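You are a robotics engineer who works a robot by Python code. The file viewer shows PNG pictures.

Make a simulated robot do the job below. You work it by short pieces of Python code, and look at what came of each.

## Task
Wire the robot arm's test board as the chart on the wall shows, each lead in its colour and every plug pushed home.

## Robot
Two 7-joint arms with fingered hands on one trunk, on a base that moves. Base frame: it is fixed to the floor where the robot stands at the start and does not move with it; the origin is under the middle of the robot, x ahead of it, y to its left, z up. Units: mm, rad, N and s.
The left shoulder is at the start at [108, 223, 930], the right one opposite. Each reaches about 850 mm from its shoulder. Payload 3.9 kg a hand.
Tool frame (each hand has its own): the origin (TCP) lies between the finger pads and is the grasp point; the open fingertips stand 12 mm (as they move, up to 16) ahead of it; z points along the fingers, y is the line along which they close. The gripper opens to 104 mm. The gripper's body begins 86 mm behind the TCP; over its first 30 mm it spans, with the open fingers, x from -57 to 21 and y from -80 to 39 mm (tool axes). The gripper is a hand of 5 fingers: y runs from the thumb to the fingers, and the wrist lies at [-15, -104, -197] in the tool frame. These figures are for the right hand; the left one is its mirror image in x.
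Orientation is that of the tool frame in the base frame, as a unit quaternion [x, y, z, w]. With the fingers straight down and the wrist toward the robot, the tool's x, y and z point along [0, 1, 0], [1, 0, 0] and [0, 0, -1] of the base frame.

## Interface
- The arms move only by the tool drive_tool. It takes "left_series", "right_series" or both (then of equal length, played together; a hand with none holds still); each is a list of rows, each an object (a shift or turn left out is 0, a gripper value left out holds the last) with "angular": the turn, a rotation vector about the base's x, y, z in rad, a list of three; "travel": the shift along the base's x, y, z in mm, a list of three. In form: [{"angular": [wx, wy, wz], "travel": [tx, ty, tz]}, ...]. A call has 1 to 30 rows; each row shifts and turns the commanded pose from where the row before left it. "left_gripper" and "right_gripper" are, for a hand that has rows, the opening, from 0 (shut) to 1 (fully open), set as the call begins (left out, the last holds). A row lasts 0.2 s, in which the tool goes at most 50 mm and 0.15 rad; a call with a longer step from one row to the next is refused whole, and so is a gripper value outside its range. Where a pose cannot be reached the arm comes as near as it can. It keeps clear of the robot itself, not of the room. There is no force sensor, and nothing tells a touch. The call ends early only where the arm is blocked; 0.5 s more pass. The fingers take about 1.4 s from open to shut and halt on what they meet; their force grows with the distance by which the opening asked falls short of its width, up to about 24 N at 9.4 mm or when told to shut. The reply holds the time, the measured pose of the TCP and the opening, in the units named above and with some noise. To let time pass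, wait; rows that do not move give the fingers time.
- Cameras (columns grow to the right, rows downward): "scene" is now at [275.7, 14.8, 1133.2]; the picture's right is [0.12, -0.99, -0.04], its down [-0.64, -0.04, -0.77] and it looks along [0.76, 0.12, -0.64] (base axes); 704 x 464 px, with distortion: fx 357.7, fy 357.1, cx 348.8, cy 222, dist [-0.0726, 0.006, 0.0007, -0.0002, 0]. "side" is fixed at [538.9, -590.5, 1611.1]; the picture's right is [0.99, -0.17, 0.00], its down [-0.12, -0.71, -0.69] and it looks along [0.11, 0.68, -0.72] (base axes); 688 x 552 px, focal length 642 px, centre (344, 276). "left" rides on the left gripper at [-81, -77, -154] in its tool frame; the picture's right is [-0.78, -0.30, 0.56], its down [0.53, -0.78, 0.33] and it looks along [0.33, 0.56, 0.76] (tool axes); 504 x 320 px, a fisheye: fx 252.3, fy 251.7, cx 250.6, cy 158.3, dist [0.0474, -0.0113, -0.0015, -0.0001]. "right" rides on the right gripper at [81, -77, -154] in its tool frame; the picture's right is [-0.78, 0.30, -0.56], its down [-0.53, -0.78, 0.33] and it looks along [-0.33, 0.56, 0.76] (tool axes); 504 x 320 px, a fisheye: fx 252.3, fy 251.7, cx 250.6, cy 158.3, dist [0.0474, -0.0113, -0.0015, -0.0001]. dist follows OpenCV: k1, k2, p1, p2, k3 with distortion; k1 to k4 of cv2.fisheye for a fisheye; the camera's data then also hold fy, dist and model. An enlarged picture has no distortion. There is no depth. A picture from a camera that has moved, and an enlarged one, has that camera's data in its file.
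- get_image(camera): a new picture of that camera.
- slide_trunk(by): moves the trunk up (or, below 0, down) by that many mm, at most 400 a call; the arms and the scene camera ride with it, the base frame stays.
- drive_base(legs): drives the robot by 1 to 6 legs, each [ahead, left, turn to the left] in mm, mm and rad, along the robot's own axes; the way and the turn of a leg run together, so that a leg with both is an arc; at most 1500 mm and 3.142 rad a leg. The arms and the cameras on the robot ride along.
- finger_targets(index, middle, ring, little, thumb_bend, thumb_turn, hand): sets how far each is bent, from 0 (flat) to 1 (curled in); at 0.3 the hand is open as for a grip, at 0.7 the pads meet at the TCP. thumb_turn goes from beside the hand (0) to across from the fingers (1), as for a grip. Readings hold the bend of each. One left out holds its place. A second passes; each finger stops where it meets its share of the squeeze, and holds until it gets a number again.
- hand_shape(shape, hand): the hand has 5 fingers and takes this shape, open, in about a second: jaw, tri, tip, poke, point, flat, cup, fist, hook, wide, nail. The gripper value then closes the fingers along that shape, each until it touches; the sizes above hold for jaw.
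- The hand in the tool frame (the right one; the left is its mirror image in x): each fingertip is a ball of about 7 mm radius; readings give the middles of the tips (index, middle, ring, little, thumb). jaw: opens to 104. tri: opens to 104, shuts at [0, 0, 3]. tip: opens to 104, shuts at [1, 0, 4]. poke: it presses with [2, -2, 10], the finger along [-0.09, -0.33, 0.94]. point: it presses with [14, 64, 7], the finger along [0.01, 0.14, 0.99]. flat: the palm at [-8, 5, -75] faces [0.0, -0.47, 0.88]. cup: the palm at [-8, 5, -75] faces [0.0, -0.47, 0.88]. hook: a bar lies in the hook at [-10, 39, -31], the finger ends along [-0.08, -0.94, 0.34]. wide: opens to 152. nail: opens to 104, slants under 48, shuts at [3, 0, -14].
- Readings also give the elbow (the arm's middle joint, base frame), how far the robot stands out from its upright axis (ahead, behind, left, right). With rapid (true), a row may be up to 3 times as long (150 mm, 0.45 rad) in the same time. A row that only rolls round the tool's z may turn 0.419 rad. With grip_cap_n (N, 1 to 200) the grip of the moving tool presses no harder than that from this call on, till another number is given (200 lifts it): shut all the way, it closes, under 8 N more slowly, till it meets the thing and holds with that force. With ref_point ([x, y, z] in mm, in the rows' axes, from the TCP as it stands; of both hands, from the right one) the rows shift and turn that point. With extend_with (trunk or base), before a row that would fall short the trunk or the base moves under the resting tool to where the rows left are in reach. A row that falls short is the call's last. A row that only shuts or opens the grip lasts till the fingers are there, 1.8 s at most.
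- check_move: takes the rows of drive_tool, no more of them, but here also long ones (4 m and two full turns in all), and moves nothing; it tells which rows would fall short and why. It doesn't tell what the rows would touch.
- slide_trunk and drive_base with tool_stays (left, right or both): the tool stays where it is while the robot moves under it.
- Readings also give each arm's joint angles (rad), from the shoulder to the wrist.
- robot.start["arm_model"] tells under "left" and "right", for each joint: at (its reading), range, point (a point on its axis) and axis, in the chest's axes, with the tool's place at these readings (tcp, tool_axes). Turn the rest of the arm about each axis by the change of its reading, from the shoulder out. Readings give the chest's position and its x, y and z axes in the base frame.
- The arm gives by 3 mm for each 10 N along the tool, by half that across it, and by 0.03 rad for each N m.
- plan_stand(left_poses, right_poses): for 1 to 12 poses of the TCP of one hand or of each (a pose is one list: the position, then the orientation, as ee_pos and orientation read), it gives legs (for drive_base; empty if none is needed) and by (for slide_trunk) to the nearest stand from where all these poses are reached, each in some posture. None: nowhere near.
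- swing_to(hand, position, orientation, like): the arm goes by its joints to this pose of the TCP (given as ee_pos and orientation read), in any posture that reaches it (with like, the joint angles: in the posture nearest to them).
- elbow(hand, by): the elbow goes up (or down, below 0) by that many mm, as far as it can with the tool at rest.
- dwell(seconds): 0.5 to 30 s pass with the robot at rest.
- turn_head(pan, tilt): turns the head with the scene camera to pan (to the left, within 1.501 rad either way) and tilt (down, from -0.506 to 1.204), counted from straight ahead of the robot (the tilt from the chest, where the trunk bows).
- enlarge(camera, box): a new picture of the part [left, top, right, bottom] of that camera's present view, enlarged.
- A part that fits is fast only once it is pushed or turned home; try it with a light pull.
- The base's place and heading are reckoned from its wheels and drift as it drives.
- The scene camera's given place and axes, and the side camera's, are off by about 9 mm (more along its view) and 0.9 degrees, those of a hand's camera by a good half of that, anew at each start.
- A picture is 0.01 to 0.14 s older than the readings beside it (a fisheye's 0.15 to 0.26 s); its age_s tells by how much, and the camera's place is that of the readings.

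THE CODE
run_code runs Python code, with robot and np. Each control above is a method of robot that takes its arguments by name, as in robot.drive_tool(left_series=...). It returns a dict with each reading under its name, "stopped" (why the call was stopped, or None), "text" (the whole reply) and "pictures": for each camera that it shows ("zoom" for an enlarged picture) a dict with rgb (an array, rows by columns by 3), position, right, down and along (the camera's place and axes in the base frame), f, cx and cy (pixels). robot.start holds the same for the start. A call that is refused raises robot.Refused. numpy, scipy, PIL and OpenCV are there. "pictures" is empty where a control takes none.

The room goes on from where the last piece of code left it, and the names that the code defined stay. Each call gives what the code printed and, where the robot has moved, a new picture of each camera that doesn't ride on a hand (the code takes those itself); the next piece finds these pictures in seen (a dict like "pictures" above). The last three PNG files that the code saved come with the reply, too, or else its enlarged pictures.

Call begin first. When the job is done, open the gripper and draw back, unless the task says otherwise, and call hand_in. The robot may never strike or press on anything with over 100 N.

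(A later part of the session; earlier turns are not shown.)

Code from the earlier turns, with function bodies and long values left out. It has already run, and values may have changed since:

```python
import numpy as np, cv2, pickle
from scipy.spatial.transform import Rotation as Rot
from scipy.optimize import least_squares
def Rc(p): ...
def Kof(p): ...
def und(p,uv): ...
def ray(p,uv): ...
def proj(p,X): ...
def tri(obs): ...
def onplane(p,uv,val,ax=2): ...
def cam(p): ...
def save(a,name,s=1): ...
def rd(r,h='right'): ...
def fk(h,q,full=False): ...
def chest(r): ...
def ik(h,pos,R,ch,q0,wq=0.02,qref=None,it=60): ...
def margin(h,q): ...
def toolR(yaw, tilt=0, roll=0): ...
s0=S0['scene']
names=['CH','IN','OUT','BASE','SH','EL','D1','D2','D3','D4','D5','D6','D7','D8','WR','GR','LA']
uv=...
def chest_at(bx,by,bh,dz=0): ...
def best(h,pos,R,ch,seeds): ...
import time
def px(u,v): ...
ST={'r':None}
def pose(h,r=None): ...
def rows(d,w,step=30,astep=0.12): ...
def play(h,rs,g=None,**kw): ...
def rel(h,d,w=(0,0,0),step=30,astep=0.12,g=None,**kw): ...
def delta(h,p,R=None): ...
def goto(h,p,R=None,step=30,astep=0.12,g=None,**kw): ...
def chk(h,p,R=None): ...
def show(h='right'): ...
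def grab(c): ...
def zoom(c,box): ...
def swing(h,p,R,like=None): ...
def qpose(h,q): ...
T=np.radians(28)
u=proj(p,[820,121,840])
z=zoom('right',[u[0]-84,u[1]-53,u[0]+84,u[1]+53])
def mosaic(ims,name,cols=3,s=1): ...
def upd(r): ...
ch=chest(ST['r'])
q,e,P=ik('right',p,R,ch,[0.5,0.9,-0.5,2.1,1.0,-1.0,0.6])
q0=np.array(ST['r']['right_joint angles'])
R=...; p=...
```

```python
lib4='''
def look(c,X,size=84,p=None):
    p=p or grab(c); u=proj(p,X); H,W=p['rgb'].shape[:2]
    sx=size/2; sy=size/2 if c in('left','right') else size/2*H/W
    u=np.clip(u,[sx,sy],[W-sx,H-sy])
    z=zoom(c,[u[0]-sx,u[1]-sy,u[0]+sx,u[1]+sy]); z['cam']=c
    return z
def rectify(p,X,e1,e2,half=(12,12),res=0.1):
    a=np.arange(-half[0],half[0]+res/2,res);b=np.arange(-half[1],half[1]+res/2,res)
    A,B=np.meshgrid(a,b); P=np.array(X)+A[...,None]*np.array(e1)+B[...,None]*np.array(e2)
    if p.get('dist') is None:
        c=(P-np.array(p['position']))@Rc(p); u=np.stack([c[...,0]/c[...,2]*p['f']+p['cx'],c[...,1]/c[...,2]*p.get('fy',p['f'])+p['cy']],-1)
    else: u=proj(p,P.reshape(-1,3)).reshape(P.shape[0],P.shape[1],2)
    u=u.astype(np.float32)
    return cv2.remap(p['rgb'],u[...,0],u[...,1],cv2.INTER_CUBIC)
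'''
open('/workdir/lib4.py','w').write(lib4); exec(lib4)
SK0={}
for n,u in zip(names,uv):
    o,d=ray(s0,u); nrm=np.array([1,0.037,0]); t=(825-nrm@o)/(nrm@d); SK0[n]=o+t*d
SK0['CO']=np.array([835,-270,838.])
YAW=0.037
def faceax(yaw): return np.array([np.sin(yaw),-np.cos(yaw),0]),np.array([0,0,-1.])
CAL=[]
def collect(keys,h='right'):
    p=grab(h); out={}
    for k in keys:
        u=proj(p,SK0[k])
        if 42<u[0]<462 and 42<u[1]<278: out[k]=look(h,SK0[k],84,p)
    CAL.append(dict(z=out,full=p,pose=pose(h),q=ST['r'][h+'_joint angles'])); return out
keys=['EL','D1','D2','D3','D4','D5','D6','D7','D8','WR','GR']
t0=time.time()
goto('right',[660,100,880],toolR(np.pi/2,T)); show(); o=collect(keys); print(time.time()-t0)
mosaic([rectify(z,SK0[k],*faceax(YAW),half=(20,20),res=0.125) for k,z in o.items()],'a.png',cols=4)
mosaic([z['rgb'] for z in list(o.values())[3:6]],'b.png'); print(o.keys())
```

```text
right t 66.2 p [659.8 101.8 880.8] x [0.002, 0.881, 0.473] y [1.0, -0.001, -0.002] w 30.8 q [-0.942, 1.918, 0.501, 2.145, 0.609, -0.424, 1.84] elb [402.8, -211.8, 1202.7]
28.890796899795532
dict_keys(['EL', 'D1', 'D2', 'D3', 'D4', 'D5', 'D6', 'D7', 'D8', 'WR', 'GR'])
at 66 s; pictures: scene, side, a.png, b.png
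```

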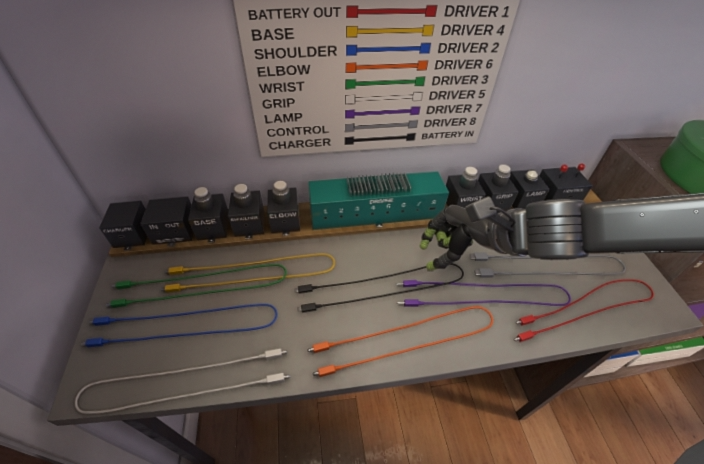

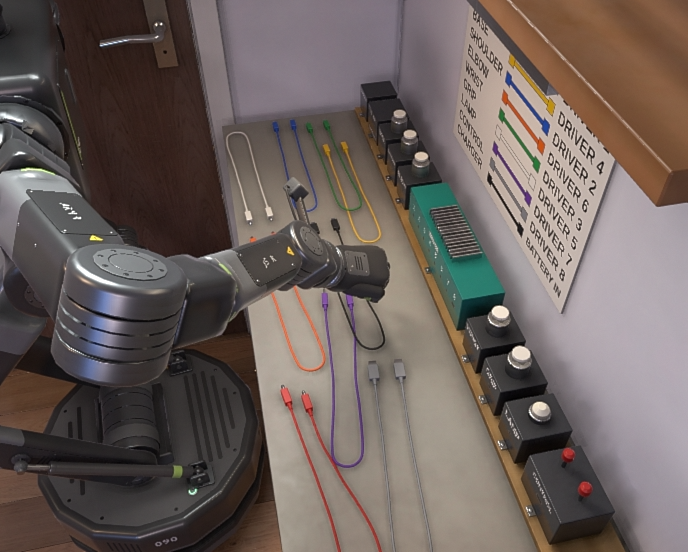

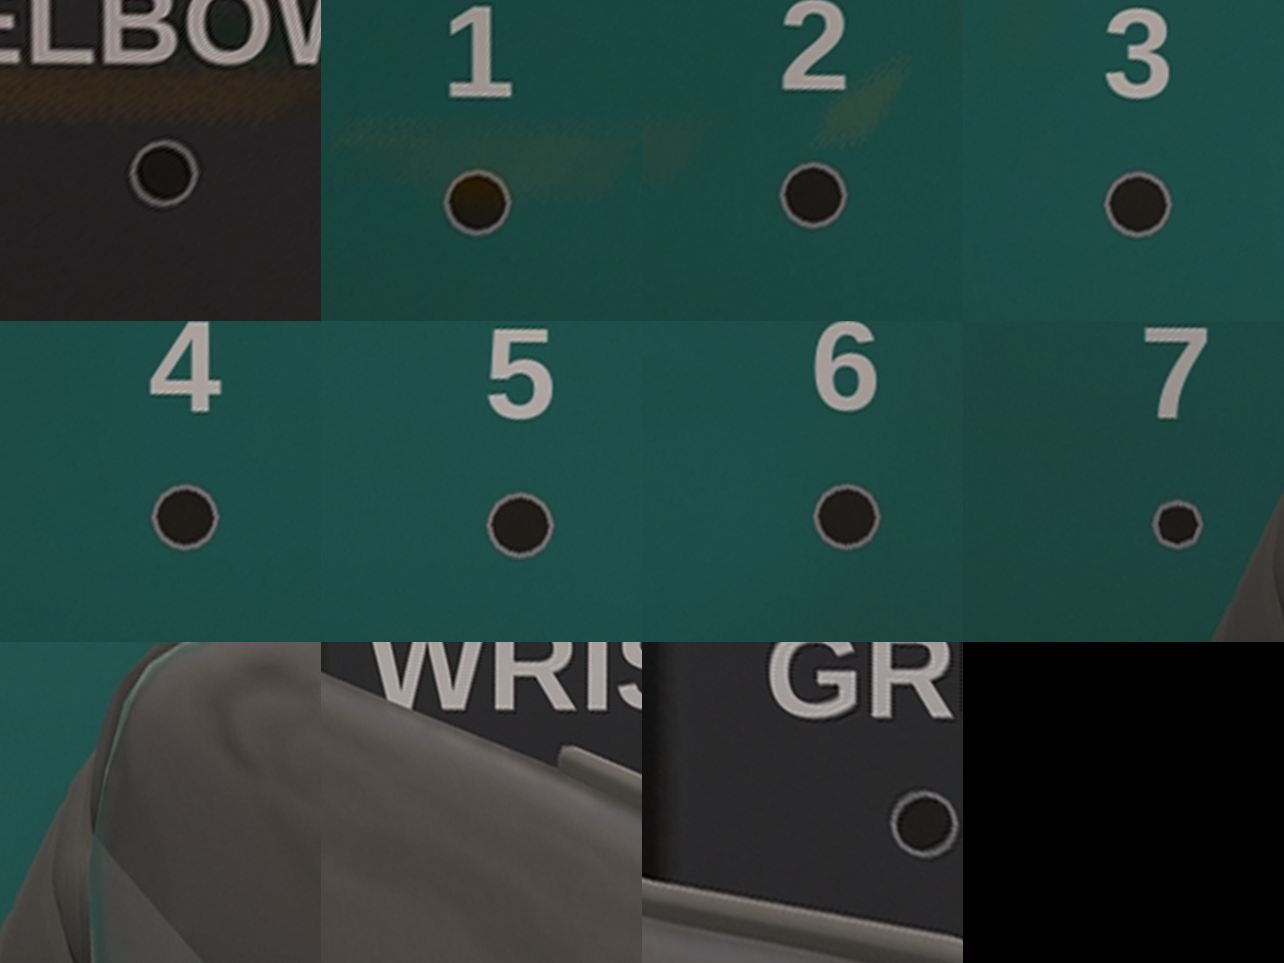

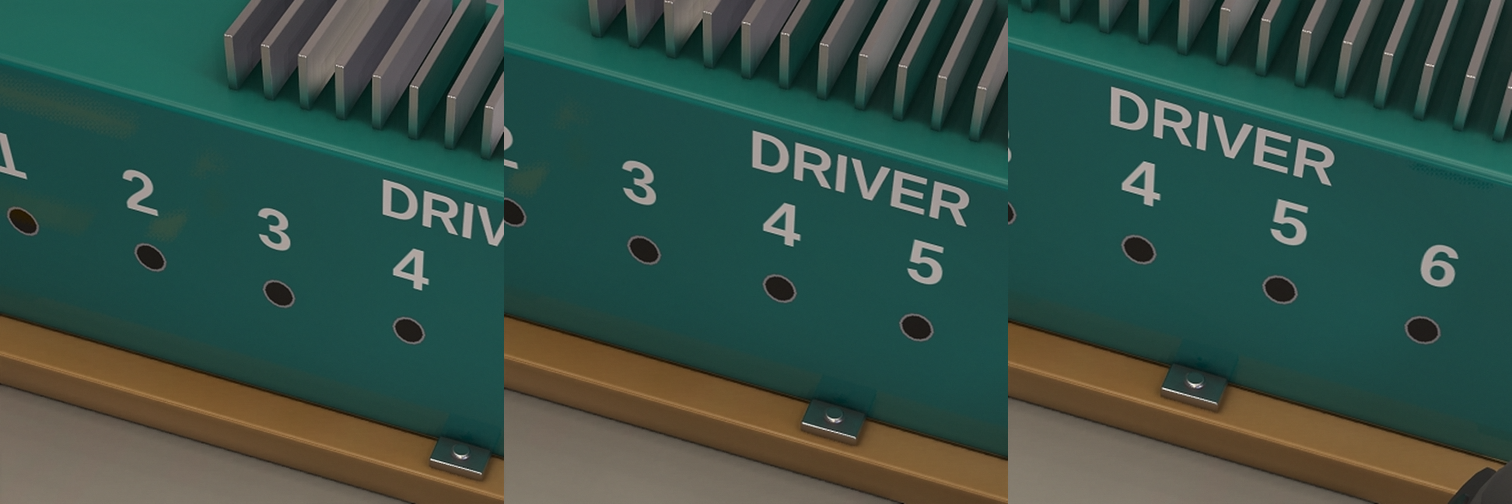

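```python
lib5='''
SHAPE={'D7':('r',2.75),'LA':('r',2.75),'D8':('q',6.95,2.95),'CO':('q',6.95,2.95),'CH':('q',5.1,2.15),'IN':('q',5.1,2.15)}
def templ(k,res,w=0.33):
    s=SHAPE.get(k,('r',3.8)); hx=s[1]+1.5; hy=s[-1]+1.5
    a=np.arange(-round(hx/res),round(hx/res)+1)*res;b=np.arange(-round(hy/res),round(hy/res)+1)*res;A,B=np.meshgrid(a,b)
    d=np.hypot(A,B)-s[1] if s[0]=='r' else np.maximum(abs(A)-s[1],abs(B)-s[2])
    return np.exp(-d**2/2/w**2).astype(np.float32)
def findsock(z,k,X,yaw,half=(18,14),res=0.1,ret=False):
    e1,e2=faceax(yaw); im=rectify(z,X,e1,e2,half,res); g=im[...,0].astype(np.float32)
    t=templ(k,res); m=cv2.matchTemplate(g,t,cv2.TM_CCOEFF_NORMED); j,i=np.unravel_index(m.argmax(),m.shape); sc=m[j,i]
    di=dj=0
    if 0<i<m.shape[1]-1 and 0<j<m.shape[0]-1:
        di=0.5*(m[j,i-1]-m[j,i+1])/(m[j,i-1]-2*sc+m[j,i+1]); dj=0.5*(m[j-1,i]-m[j+1,i])/(m[j-1,i]-2*sc+m[j+1,i])
    a=(i+di+t.shape[1]//2)*res-half[0]; b=(j+dj+t.shape[0]//2)*res-half[1]
    P=np.array(X)+a*e1+b*e2
    return (proj(z,P),float(sc),P,im) if ret else (proj(z,P),float(sc),P)
'''
open('/workdir/lib5.py','w').write(lib5); exec(lib5)
for k,z in CAL[0]['z'].items(): print(k,*findsock(z,k,SK0[k],YAW,half=(22,14)))
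def collect(groups,size=130,h='right'):
    p=grab(h); out={}
    for g in groups:
        X=np.mean([SK0[k] for k in g],0); u=proj(p,X)
        if 10<u[0]<494 and 10<u[1]<310:
            z=look(h,X,size,p)
            for k in g: out[k]=z
    CAL.append(dict(z=out,full=p,pose=pose(h),q=ST['r'][h+'_joint angles']))
    print({k:round(findsock(z,k,SK0[k],YAW)[1],2) for k,z in out.items()})
G=[['D1','D2','D3'],['D4','D5'],['D6','D7','D8']]
goto('right',[680,250,880],toolR(np.pi/2,T)); show(); collect(G+[['EL']])
goto('right',[680,150,880],toolR(np.pi/4,T)); show(); collect(G)
goto('right',[680,150,870],toolR(YAW,T)); show(); collect(G)
goto('right',[730,60,860],toolR(YAW,T)); show(); collect(G[1:]+[['WR']])
goto('right',[730,220,860],toolR(YAW,T)); show(); collect(G[:2]+[['EL']])
save(CAL[-1]['full']['rgb'],'a.png',1.5)
```

```text
EL [299.16 292.54] 0.9343348145484924 [811.24 371.82 837.13]
D1 [284.38 296.49] 0.9456360936164856 [814.48 284.23 836.74]
D2 [283.24 291.97] 0.9631553888320923 [815.73 250.53 836.69]
D3 [278.5  293.51] 0.9645580053329468 [816.98 216.79 836.57]
D4 [275.19 288.21] 0.9648674130439758 [818.23 183.09 836.54]
D5 [271.54 289.4 ] 0.9604201316833496 [819.48 149.32 836.39]
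D6 [265.43 286.36] 0.9603805541992188 [820.72 115.55 836.31]
D7 [260.51 292.34] 0.9622137546539307 [821.98  81.66 836.08]
D8 [221.23 261.96] 0.1752007156610489 [822.8   59.53 840.77]
WR [273.82 270.97] 0.2758772075176239 [826.49 -40.35 840.01]
GR [255.05 273.73] 0.9286385774612427 [ 829.4  -118.94  835.6 ]
right t 68.5 p [679.  248.8 878.4] x [0.0, 0.886, 0.464] y [1.0, 0.0, 0.0] w 30.8 q [-1.155, 2.445, 0.716, 2.08, 0.426, -0.651, 2.423] elb [521.8, -90.6, 1233.1]
{'D1': 0.25, 'D2': 0.33, 'D3': 0.31, 'D4': 0.19, 'D5': 0.15, 'D6': 0.19, 'D7': 0.28, 'D8': 0.27, 'EL': 0.93}
right t 70.4 p [681.5 150.7 881. ] x [0.622, 0.62, 0.478] y [0.706, -0.708, 0.0] w 30.8 q [-1.169, 2.438, 0.716, 2.224, 0.602, -1.288, 2.948] elb [521.6, -88.6, 1231.8]
{'D1': 0.26, 'D2': 0.21, 'D3': 0.24, 'D4': 0.38, 'D5': 0.21, 'D6': 0.2, 'D7': 0.27, 'D8': 0.29}
right t 71.0 p [681.5 148.9 880.6] x [0.675, 0.572, 0.466] y [0.647, -0.763, -0.001] w 30.8 q [-1.178, 2.484, 0.721, 2.201, 0.674, -1.33, 3.004] elb [528.6, -77.9, 1237.5]
{'D1': 0.26, 'D2': 0.2, 'D3': 0.21, 'D4': 0.2, 'D5': 0.19, 'D6': 0.2, 'D7': 0.62, 'D8': 0.26}
right t 71.5 p [683.6 144.6 881.1] x [0.691, 0.553, 0.465] y [0.627, -0.779, -0.005] w 30.8 q [-1.178, 2.482, 0.726, 2.19, 0.689, -1.337, 3.009] elb [528.6, -77.9, 1237.5]
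{'D4': 0.2, 'D5': 0.23, 'D6': 0.19, 'D7': 0.63, 'D8': 0.24, 'WR': 0.23}
right t 72.0 p [685.7 146.2 881.6] x [0.699, 0.546, 0.461] y [0.618, -0.786, -0.007] w 30.8 q [-1.176, 2.487, 0.733, 2.18, 0.712, -1.333, 3.004] elb [527.3, -73.7, 1240.0]
{'D1': 0.25, 'D2': 0.32, 'D3': 0.24, 'D4': 0.21, 'D5': 0.21}
at 72 s; pictures: scene, side, a.png
```

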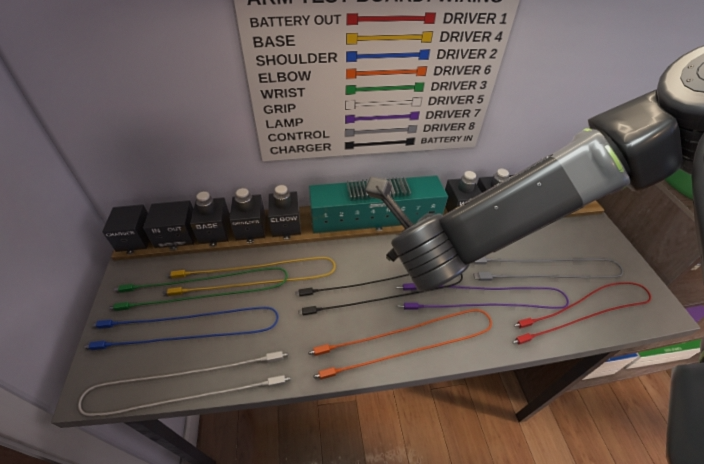

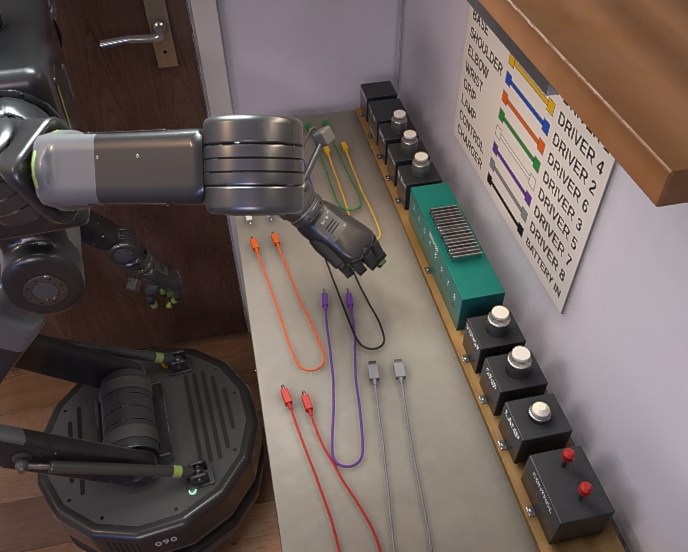

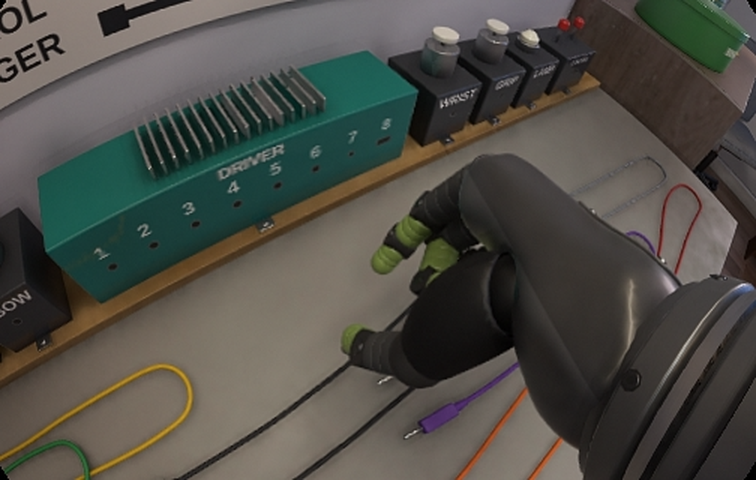

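```python
print(ST['r']['text'][:400])
def play(h,rs,g=None,**kw):
    for i in range(0,len(rs),30):
        a={h+'_series':rs[i:i+30]}
        if g is not None and i==0: a[h+'_gripper']=g
        r=upd(robot.drive_tool(**a,**kw))
        extra=[l for l in r['text'].split('\n') if l.split(':')[0] not in r]
        if extra: print('NOTE',extra)
        if r['stopped'] or extra: break
    return r
goto('right',[660,120,980],toolR(1.0,T)); show()
ch=chest(ST['r'])
p,R=[660,100,980],toolR(1.0,T)
for s in [[0.5,0.6,-0.5,2.0,0.6,-1.3,1.2],[1.0,0.8,-1,2.0,0.8,-1.3,1.4]]:
    q,e,P=ik('right',p,R,ch,s); print(q,e,P[3])
q0=np.array(ST['r']['right_joint angles'])
for s in np.linspace(0,1,7): print(qpose('right',q0*(1-s)+q*s)[0])
```

```text
time: 72.0
left_ee_pos: [245.1, 563.0, 389.7]
left_orientation: [0.657, 0.739, -0.087, -0.124]
left_width: 19.9
left_shape: tip
left_bend: [0.61, 0.93, 0.95, 0.96, 0.62, 1.0]
left_fingertips: [[0.5, 16.8, 3.7], [9.1, -4.0, -46.8], [24.9, -7.6, -54.2], [36.8, -7.7, -61.5], [-0.1, -18.9, 2.7]]
left_joint angles: [-0.442, 0.082, -0.003, 1.131, 0.002, -0.29, 0.0]
left_elbow: [43.7, 522.1, 865.8]
right
right t 73.2 p [658.8 118.7 979.7] x [0.476, 0.744, 0.47] y [0.843, -0.538, -0.002] w 30.8 q [-0.749, 2.145, 0.613, 2.384, 0.771, -1.087, 2.482] elb [426.9, -169.3, 1281.9]
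[ 0.51  0.82 -0.28  2.37  0.54 -1.78  1.55] 0.04254130549455766 [ 394.88 -143.51  965.48]
[ 0.91  1.17 -0.83  2.37  0.7  -1.52  1.9 ] 0.04008698654749242 [ 399.85 -204.64 1079.07]
[657.35 117.95 981.56]
[ 668.69   31.77 1003.84]
[ 662.35  -22.63 1006.58]
[654.28 -38.07 993.75]
[652.92 -15.83 978.  ]
[657.01  34.93 971.69]
[659.99 100.   980.01]
at 73 s; pictures: scene, side
```

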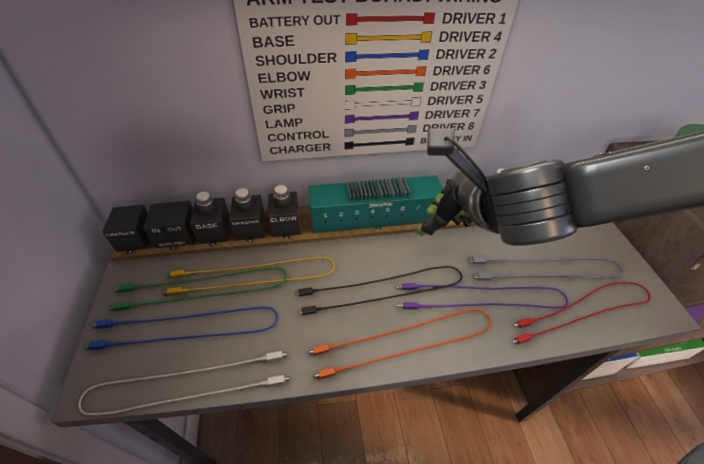

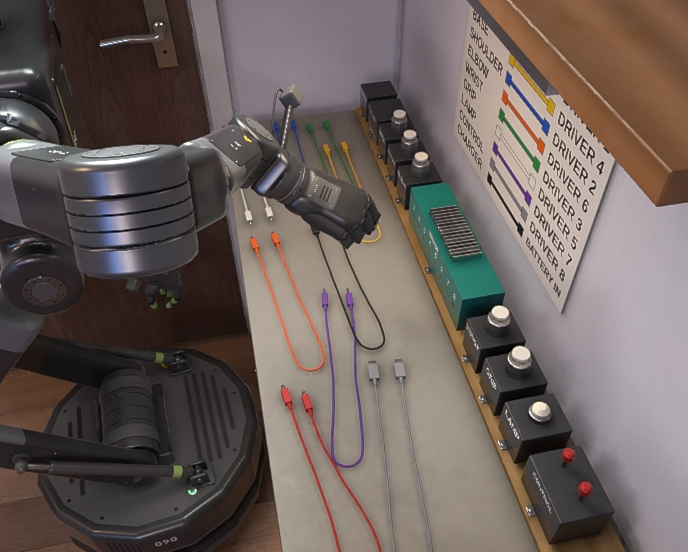

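```python
q,e,P=ik('right',p,R,ch,[0.6,0.8,-0.4,2.3,0.55,-1.7,1.55])
swing('right',p,R,q); show()
r=upd(robot.slide_trunk(by=70,tool_stays='right')); show(); print(r['trunk travel left (down, up)'],r['chest position'],r['left_ee_pos'])
for c in CAL[1:4]:
    print({k:(round(findsock(z,k,SK0[k],YAW,half=(22,24),res=0.15)[1],2)) for k,z in c['z'].items()})
mosaic([CAL[1]['z']['D1']['rgb'],CAL[2]['z']['D4']['rgb'],rectify(CAL[2]['z']['D4'],SK0['D4'],*faceax(YAW),half=(25,25))],'a.png')
print(cam(CAL[2]['z']['D4']))
```

```text
right t 76.4 p [660.6  99.4 980.4] x [0.48, 0.74, 0.472] y [0.839, -0.544, -0.002] w 30.8 q [0.6, 0.977, -0.419, 2.388, 0.628, -1.688, 1.7] elb [401.1, -173.6, 1006.9]
right t 78.2 p [660.4  99.9 978.5] x [0.481, 0.74, 0.47] y [0.839, -0.543, -0.003] w 30.8 q [0.393, 0.972, -0.501, 2.302, 0.442, -1.482, 1.724] elb [360.5, -177.4, 1059.2]
[-345.0, 47.0] [161.2, 285.5, 1230.0] [245.5, 562.1, 461.1]
{'D1': 0.97, 'D2': 0.96, 'D3': 0.31, 'D4': 0.19, 'D5': 0.28, 'D6': 0.33, 'D7': 0.38, 'D8': 0.26, 'EL': 0.93}
{'D1': 0.95, 'D2': 0.94, 'D3': 0.95, 'D4': 0.97, 'D5': 0.96, 'D6': 0.96, 'D7': 0.97, 'D8': 0.36}
{'D1': 0.95, 'D2': 0.95, 'D3': 0.95, 'D4': 0.91, 'D5': 0.94, 'D6': 0.94, 'D7': 0.62, 'D8': 0.28}
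{'position': [625.3, 203.3, 1054.1], 'right': [-0.4621, -0.8787, 0.1201], 'down': [-0.7683, 0.3291, -0.549], 'along': [0.4429, -0.346, -0.8272], 'f': 827.5, 'cx': 542.4, 'cy': 400.7, 'age_s': 0.181, 'cam': 'right'}
at 78 s; pictures: scene, side, a.png
```

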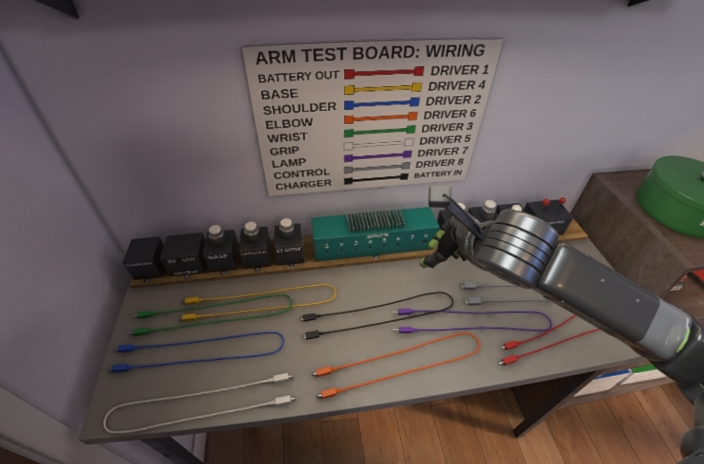

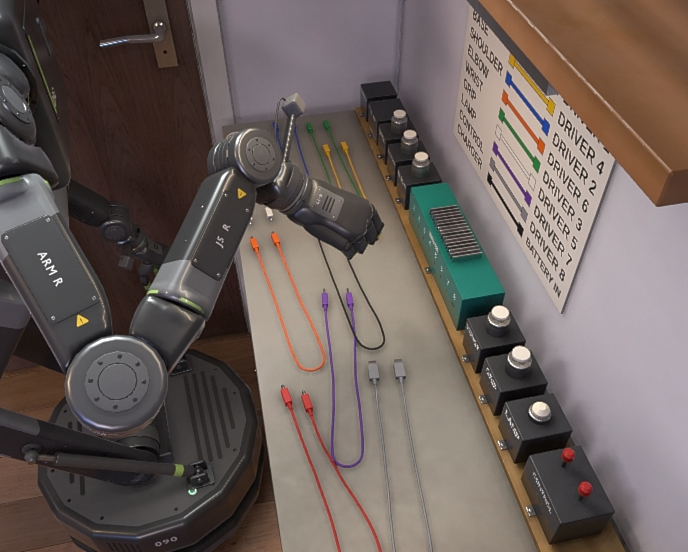

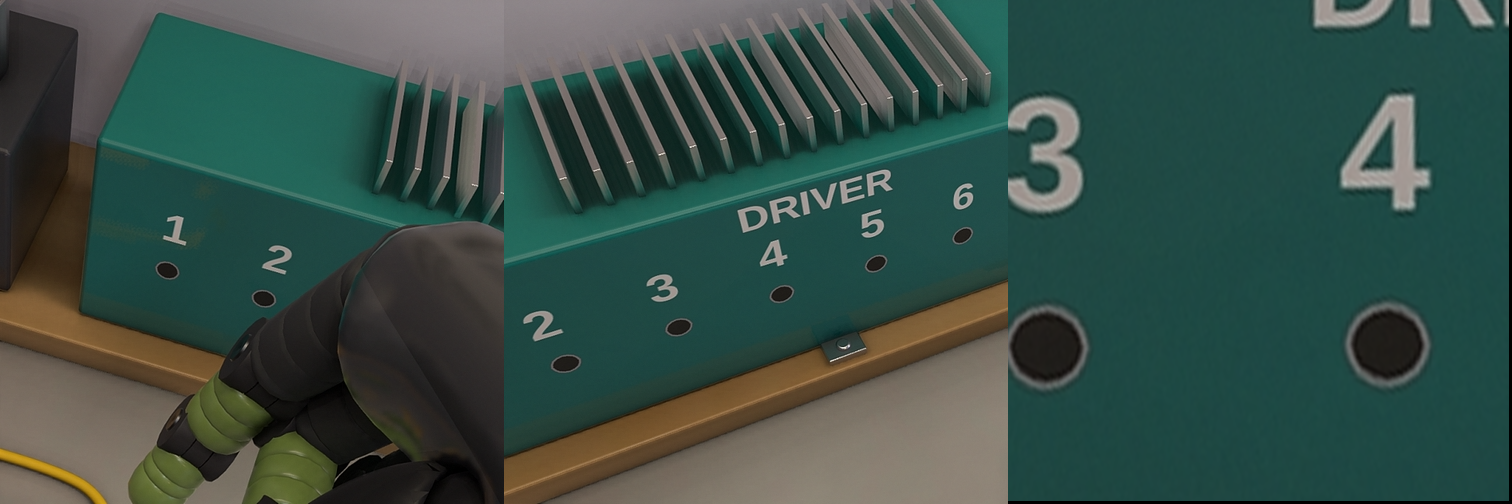

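```python
e1,e2=faceax(YAW)
for k in ['D1','D2','D3','D4','D5','D6','D7']:
    a=CAL[0]['z'][k]; b=CAL[2]['z'][k]
    ua,_,_=findsock(a,k,SK0[k],YAW); ub,s,_=findsock(b,k,SK0[k]+e1*(12+2.5*(int(k[1])-4))+e2*10,YAW)
    print(k,s,*tri([(a,ua),(b,ub)]))
k='EL';a=CAL[0]['z'][k]; b=CAL[1]['z'][k]
print(tri([(a,findsock(a,k,SK0[k],YAW)[0]),(b,findsock(b,k,SK0[k],YAW)[0])]))
```

```text
D1 0.9579943418502808 [793.15 267.38 856.67] [0.13, 0.13]
D2 0.9546205997467041 [795.14 237.31 855.83] [0.12, 0.12]
D3 0.9584726691246033 [797.18 206.97 854.93] [0.08, 0.08]
D4 0.96837317943573 [798.94 176.32 854.34] [0.08, 0.08]
D5 0.9684578776359558 [800.87 145.46 853.54] [0.03, 0.03]
D6 0.9701077342033386 [802.81 114.38 852.77] [0.01, 0.01]
D7 0.9682541489601135 [804.75  82.97 851.94] [0.07, 0.07]
(array([794.29, 353.04, 851.36]), [1.42, 1.42])
at 78 s; pictures: none, as the robot has not moved
```

```python
for i,k in enumerate(['D1','D2','D3','D4','D5','D6','D7','D8']): SK0[k]=np.array([803+1.2*i,274-31.7*i,847.])
SK0['EL']=np.array([800,360,846.]); SK0['WR']=np.array([814,-35,846.]); SK0['GR']=np.array([817,-110,846.])
OLD=CAL; CAL=[]
def settle(s=0.5): return upd(robot.dwell(seconds=s))
def collect(groups,size=130,h='right'):
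    settle(); p=grab(h); out={}
    for g in groups:
        X=np.mean([SK0[k] for k in g],0); u=proj(p,X)
        if 10<u[0]<494 and 10<u[1]<310:
            z=look(h,X,size,p)
            for k in g: out[k]=z
    CAL.append(dict(z=out,full=p,pose=pose(h),q=ST['r'][h+'_joint angles']))
    for k,z in out.items():
        u,s,P=findsock(z,k,SK0[k],YAW,half=(19,22),res=0.125); print('   ',k,round(s,2),(P-SK0[k])[1:],end='')
    print()
goto('right',[640,0,900],toolR(np.pi/2,T)); show(); collect(G+[['WR']])
goto('right',[680,130,870],toolR(np.pi/2+0.2,T)); show(); collect(G[:2])
goto('right',[680,150,870],toolR(np.pi/4,T)); show(); collect(G)
goto('right',[680,130,870],toolR(YAW,T)); show(); collect(G+[['WR']])
```

```text
right t 79.9 p [638.8  -0.7 901.2] x [-0.008, 0.882, 0.471] y [1.0, 0.006, 0.006] w 30.8 q [0.035, 1.494, -0.515, 1.958, 1.189, -0.367, 0.859] elb [299.4, -249.3, 1197.3]
    D1 0.87 [ 1.02 -1.11]    D2 0.87 [ 0.71 -1.05]    D3 0.87 [ 0.38 -0.97]    D4 0.88 [ 0.04 -0.9 ]    D5 0.87 [-0.25 -0.84]    D6 0.85 [-0.59 -0.67]    D7 0.92 [-0.86 -0.6 ]    D8 0.84 [-1.14 -0.5 ]    WR 0.4 [2.83 1.18]
right t 81.8 p [680.  130.6 869.6] x [-0.171, 0.867, 0.468] y [0.981, 0.195, -0.002] w 30.8 q [0.387, 0.972, -0.635, 1.827, 1.035, -0.768, 0.661] elb [359.3, -172.5, 1057.8]
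    D1 0.85 [ 1.02 -0.58]    D2 0.84 [ 0.69 -0.53]    D3 0.84 [ 0.34 -0.47]    D4 0.83 [-0.   -0.38]    D5 0.82 [-0.34 -0.34]
right t 84.7 p [679.9 152.  869.9] x [0.621, 0.627, 0.47] y [0.712, -0.702, -0.003] w 30.8 q [0.234, 0.513, -0.541, 2.044, -0.089, -1.503, 1.719] elb [337.0, -66.0, 951.6]
    D1 0.81 [-3.63 -0.97]    D2 0.82 [-3.91 -1.  ]    D3 0.82 [-4.19 -1.03]    D4 0.82 [-4.51 -1.1 ]    D5 0.82 [-4.83 -1.15]    D6 0.84 [-5.12 -1.24]    D7 0.91 [-5.48 -1.29]    D8 0.83 [-5.82 -1.3 ]
right t 87.6 p [680.6 130.  869. ] x [0.88, 0.032, 0.473] y [0.038, -0.999, -0.003] w 30.8 q [0.337, 0.188, -0.524, 1.817, -0.513, -1.974, 2.091] elb [360.8, 38.8, 929.7]
    D1 0.92 [-4.7  -5.86]    D2 0.91 [-5.92 -5.97]    D3 0.9 [-7.17 -6.04]    D4 0.92 [-8.37 -6.44]    D5 0.93 [-9.68 -6.59]    D6 0.94 [-10.96  -6.62]    D7 0.95 [-12.31  -6.77]    D8 0.42 [-10.49 -13.12]    WR 0.88 [-11.07  -5.24]
at 88 s; pictures: scene, side, 145_zoom.png, 146_zoom.png, 147_zoom.png
```

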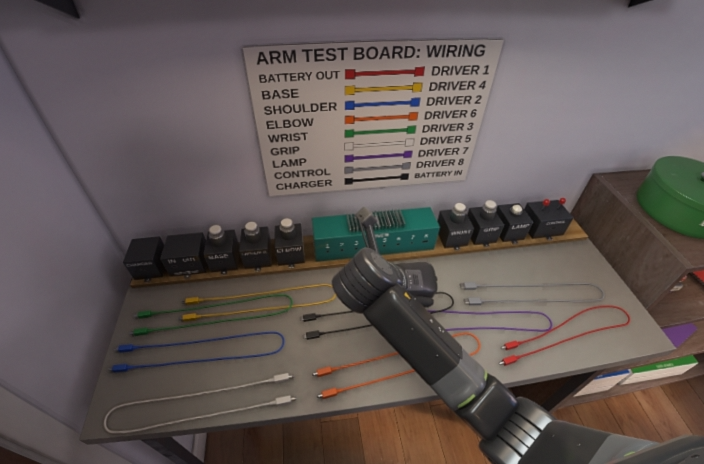

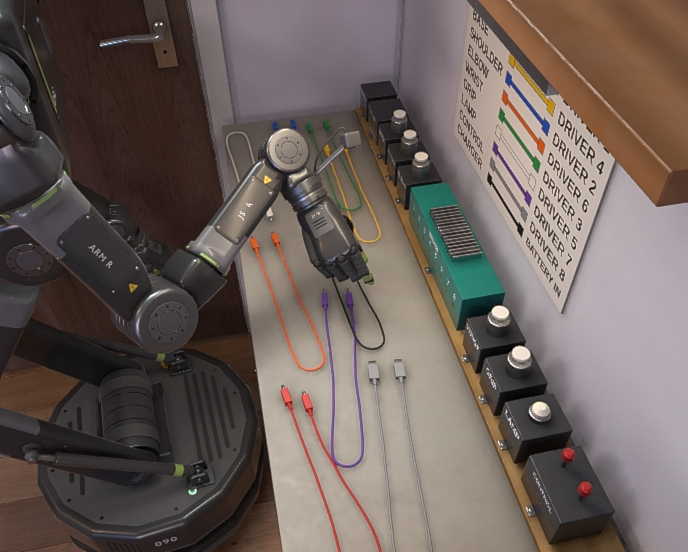

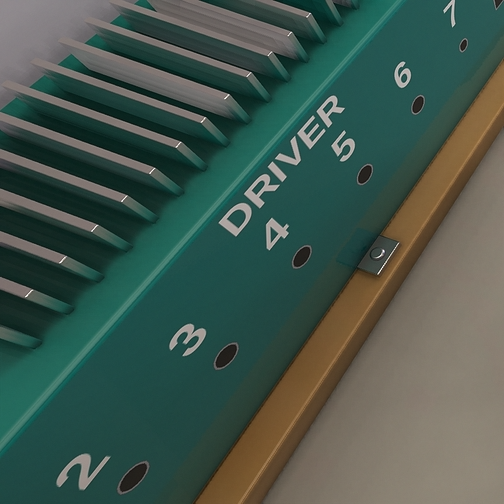

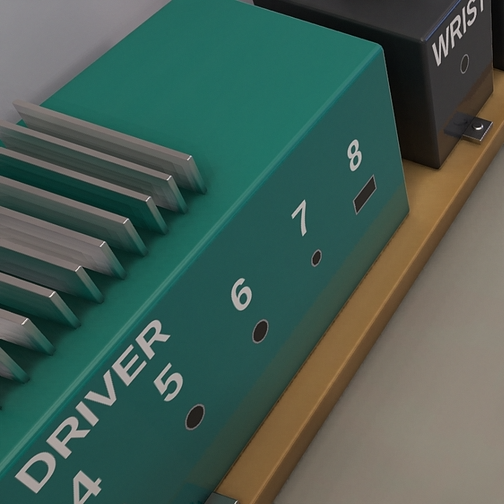

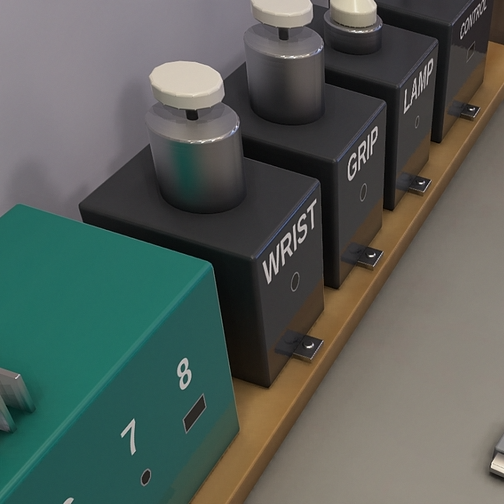

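```python
SK0['WR']=np.array([814,-42,843.]); SK0['GR']=np.array([817,-116,843.]);SK0['LA']=np.array([820,-190,843.]);SK0['CO']=np.array([823,-285,843.])
upd(robot.elbow(hand='right',by=130)); show()
goto('right',[720,60,880],toolR(YAW,np.radians(45),0.4)); show(); collect([['D4','D5','D6'],['D7','D8'],['WR']])
goto('right',[700,-180,870],toolR(YAW,T)); show(); collect([['WR'],['GR'],['LA'],['CO']],size=100)
goto('right',[700,-230,880],toolR(1.0,T)); show(); collect([['D7','D8'],['WR'],['GR'],['LA'],['CO']],size=100)
goto('right',[660,-100,900],toolR(1.3,0.0)); show(); collect([['D4','D5','D6'],['D7','D8'],['WR'],['GR'],['LA']],size=110)
```

```text
right t 88.8 p [680.8 129.4 870. ] x [0.883, 0.03, 0.468] y [0.036, -0.999, -0.003] w 30.8 q [0.37, 0.237, -0.579, 1.815, -0.442, -2.007, 2.149] elb [371.0, 25.0, 937.9]
right t 91.1 p [719.6  60.  881.1] x [0.716, -0.251, 0.652] y [0.029, -0.922, -0.386] w 30.8 q [0.159, 0.312, -0.173, 1.953, -0.194, -1.562, 2.265] elb [313.1, -10.1, 924.0]
    D4 0.94 [-5.2  -9.88]    D5 0.94 [ -6.53 -10.  ]    D6 0.94 [ -7.89 -10.05]    D7 0.96 [ -9.25 -10.2 ]    D8 0.62 [-10.49 -10.25]    WR 0.9 [-1.5  -4.95]
right t 94.5 p [ 698.9 -182.   869. ] x [0.881, 0.031, 0.472] y [0.039, -0.999, -0.007] w 30.8 q [0.056, 0.74, 0.031, 1.752, 0.024, -1.475, 1.906] elb [296.7, -145.3, 990.4]
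    WR 0.89 [3.87 0.77]    GR 0.86 [1.2  0.04]    LA 0.9 [-1.91 -0.67]    CO 0.68 [-3.71  0.15]
right t 97.2 p [ 699.6 -229.3  879.3] x [0.475, 0.744, 0.47] y [0.842, -0.539, 0.003] w 30.8 q [-0.342, 1.257, 0.131, 1.459, 1.278, -0.524, 0.74] elb [266.4, -239.4, 1131.7]
    WR 0.76 [4.95 4.31]    GR 0.76 [4.41 4.02]    LA 0.85 [3.58 3.65]    CO 0.81 [3.77 4.2 ]
right t 99.2 p [ 660.4 -101.1  902. ] x [0.27, 0.963, -0.003] y [0.963, -0.27, 0.008] w 30.8 q [-0.04, 1.285, -0.183, 1.977, 0.663, -1.089, 1.025] elb [297.4, -235.7, 1132.7]
    D4 0.85 [-2.25 -2.06]    D5 0.87 [-2.46 -2.13]    D6 0.88 [-2.72 -2.15]    D7 0.89 [-3.1  -2.31]    D8 0.81 [-3.42 -2.36]    WR 0.77 [7.71 2.45]    GR 0.79 [6.69 2.08]    LA 0.88 [5.27 1.67]
at 100 s; pictures: scene, side, 175_zoom.png, 176_zoom.png, 177_zoom.png
```

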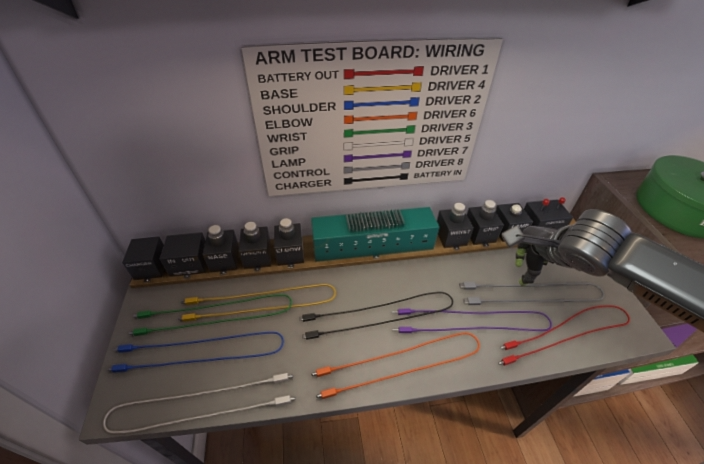

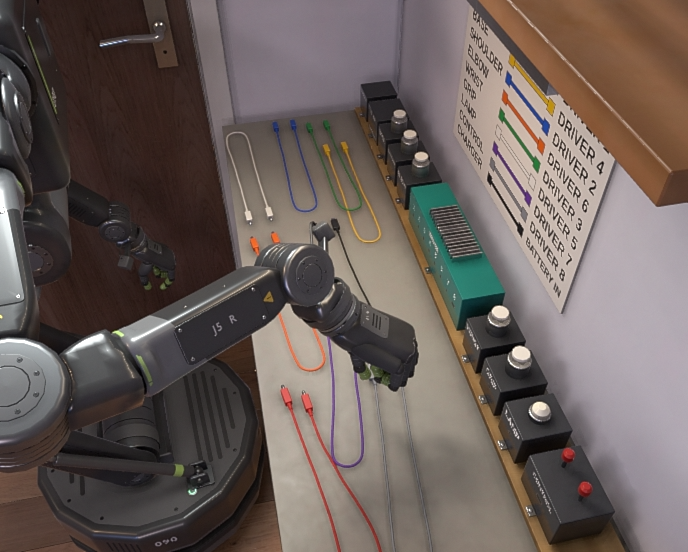

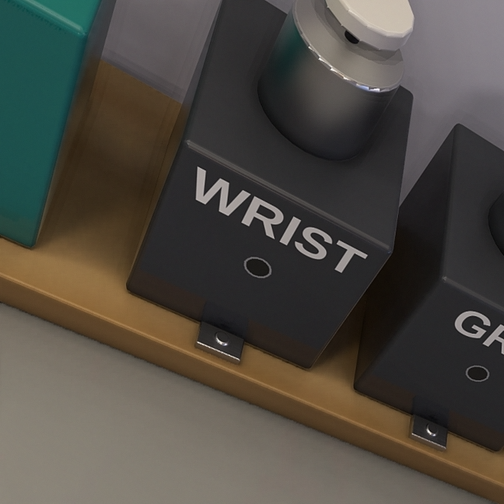

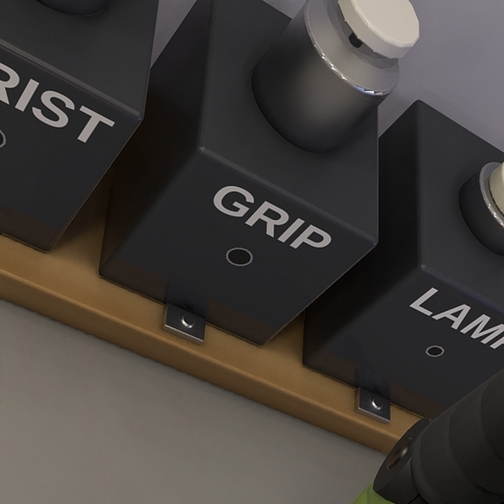

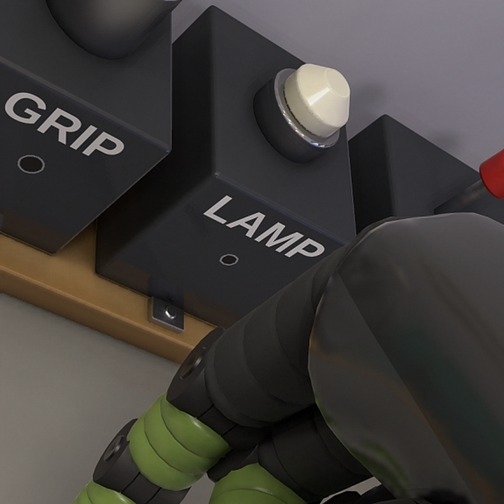

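```python
OBS=[]
for ci,c in enumerate(CAL):
    for k,z in c['z'].items():
        u,s,P=findsock(z,k,SK0[k],YAW,half=(21,22),res=0.125)
        if s>0.66: OBS.append((ci,k,z,u))
ks=sorted({o[1] for o in OBS})
def corr(p,x):
    q=dict(p); R=Rc(p); q['position']=np.array(p['position'])+R@x[:3]; R2=R@Rot.from_rotvec(x[3:6]).as_matrix()
    q['right'],q['down'],q['along']=R2.T; return q
def res(x):
    out=[]
    for ci,k,z,u in OBS:
        X=x[6+3*ks.index(k):9+3*ks.index(k)]; o,d=ray(corr(z,x[:6]),u); v=X-o; e=v-d*(v@d); out+=list(e)
    return np.r_[out,x[:3]/30,x[3:6]/0.05]
x0=np.r_[np.zeros(6),np.concatenate([SK0[k] for k in ks])]
s=least_squares(res,x0,loss='soft_l1',f_scale=0.5)
print(s.x[:3],np.degrees(s.x[3:6]))
for i,k in enumerate(ks): print(k,s.x[6+3*i:9+3*i])
e=s.fun[:-6].reshape(-1,3)
for ci in range(len(CAL)): print(ci,np.mean([e[i] for i,o in enumerate(OBS) if o[0]==ci],0),np.round([np.linalg.norm(e[i]) for i,o in enumerate(OBS) if o[0]==ci],2))
J=s.jac; print(np.sqrt(np.diag(np.linalg.inv(J.T@J)))[:9]*0.3)
```

```text
[-0.87  6.03 -2.02] [0.08 0.17 0.17]
CO [ 818.96 -280.92  844.38]
D1 [798.63 272.71 844.54]
D2 [799.68 240.65 844.61]
D3 [800.74 208.6  844.68]
D4 [802.13 176.43 844.09]
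D5 [803.11 144.3  844.22]
D6 [804.13 112.33 844.2 ]
D7 [805.15  80.21 844.25]
D8 [806.46  48.38 844.3 ]
GR [ 812.51 -110.    844.58]
LA [ 814.84 -185.26  844.76]
WR [809.04 -35.04 844.68]
0 [-0.05 -0.41 -0.3 ] [0.19 0.2  0.21 0.69 0.73 0.76 0.86 0.66]
1 [-0.32  0.38 -0.14] [0.39 0.47 0.56 0.6  0.66]
2 [ 0.02 -0.2   0.08] [0.17 0.2  0.26 0.27 0.35 0.3  0.33 0.13]
3 [ 0.08 -0.03  0.06] [0.06 0.03 0.02 0.15 0.17 0.07 0.08 0.43]
4 [0.28 0.35 0.25] [0.49 0.52 0.57 0.56 0.62]
5 [-0.78 -0.35 -0.53] [1.89 0.99 0.91 0.38]
6 [-0.09 -0.01 -0.02] [0.67 0.04 0.12 0.38]
7 [0.27 0.37 0.24] [0.27 0.26 0.26 0.34 0.6  0.43 1.12 1.1 ]
[0.49 0.44 0.44 0.   0.   0.   0.73 0.64 0.97]
at 100 s; pictures: none, as the robot has not moved
```

```python
CORR={'right':s.x[:6].copy(),'left':np.zeros(6),'side':np.zeros(6),'scene':np.zeros(6)}
SK={k:s.x[6+3*i:9+3*i].copy() for i,k in enumerate(ks)}; YAW=0.036
def grab(c):
    p=robot.get_image(camera=c)['pictures'][c]; p['cam']=c; p['raw']={k:p[k] for k in('position','right','down','along')}
    return corr(p,CORR[c])
def zoom(c,box):
    p=robot.enlarge(camera=c,box=[float(b) for b in box])['pictures']['zoom']; p['cam']=c; p['raw']={k:p[k] for k in('position','right','down','along')}
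    return corr(p,CORR[c])
goto('right',[690,-50,860],toolR(np.pi/2,T)); settle(); show()
g1=look('right',[690,-30,797],90)
goto('right',[700,40,860],toolR(np.pi/2,0.1)); settle(); show()
g2=look('right',[690,-30,797],84)
save(grab('right')['rgb'],'b.png')
goto('right',[660,-10,860],toolR(0.5,T)); settle(); show()
g3=look('right',[690,-30,797],90)
mosaic([g1['rgb'],g2['rgb'],g3['rgb']],'a.png')
```

```text
right t 101.6 p [692.3 -49.5 857.8] x [-0.002, 0.884, 0.468] y [1.0, 0.004, -0.003] w 30.8 q [0.024, 1.148, -0.241, 1.604, 1.468, -0.646, 0.25] elb [300.7, -217.7, 1091.7]
right t 103.4 p [698.   41.4 862. ] x [-0.004, 0.995, 0.1] y [1.0, 0.004, 0.002] w 30.8 q [0.318, 0.932, -0.489, 1.878, 0.599, -1.108, 0.784] elb [351.3, -170.2, 1044.9]
right t 106.4 p [659.9 -10.3 859.8] x [0.778, 0.418, 0.468] y [0.474, -0.881, -0.0] w 30.8 q [-0.058, 0.654, -0.166, 2.084, -0.042, -1.438, 1.787] elb [267.3, -121.9, 969.7]
at 106 s; pictures: scene, side, b.png, a.png
```

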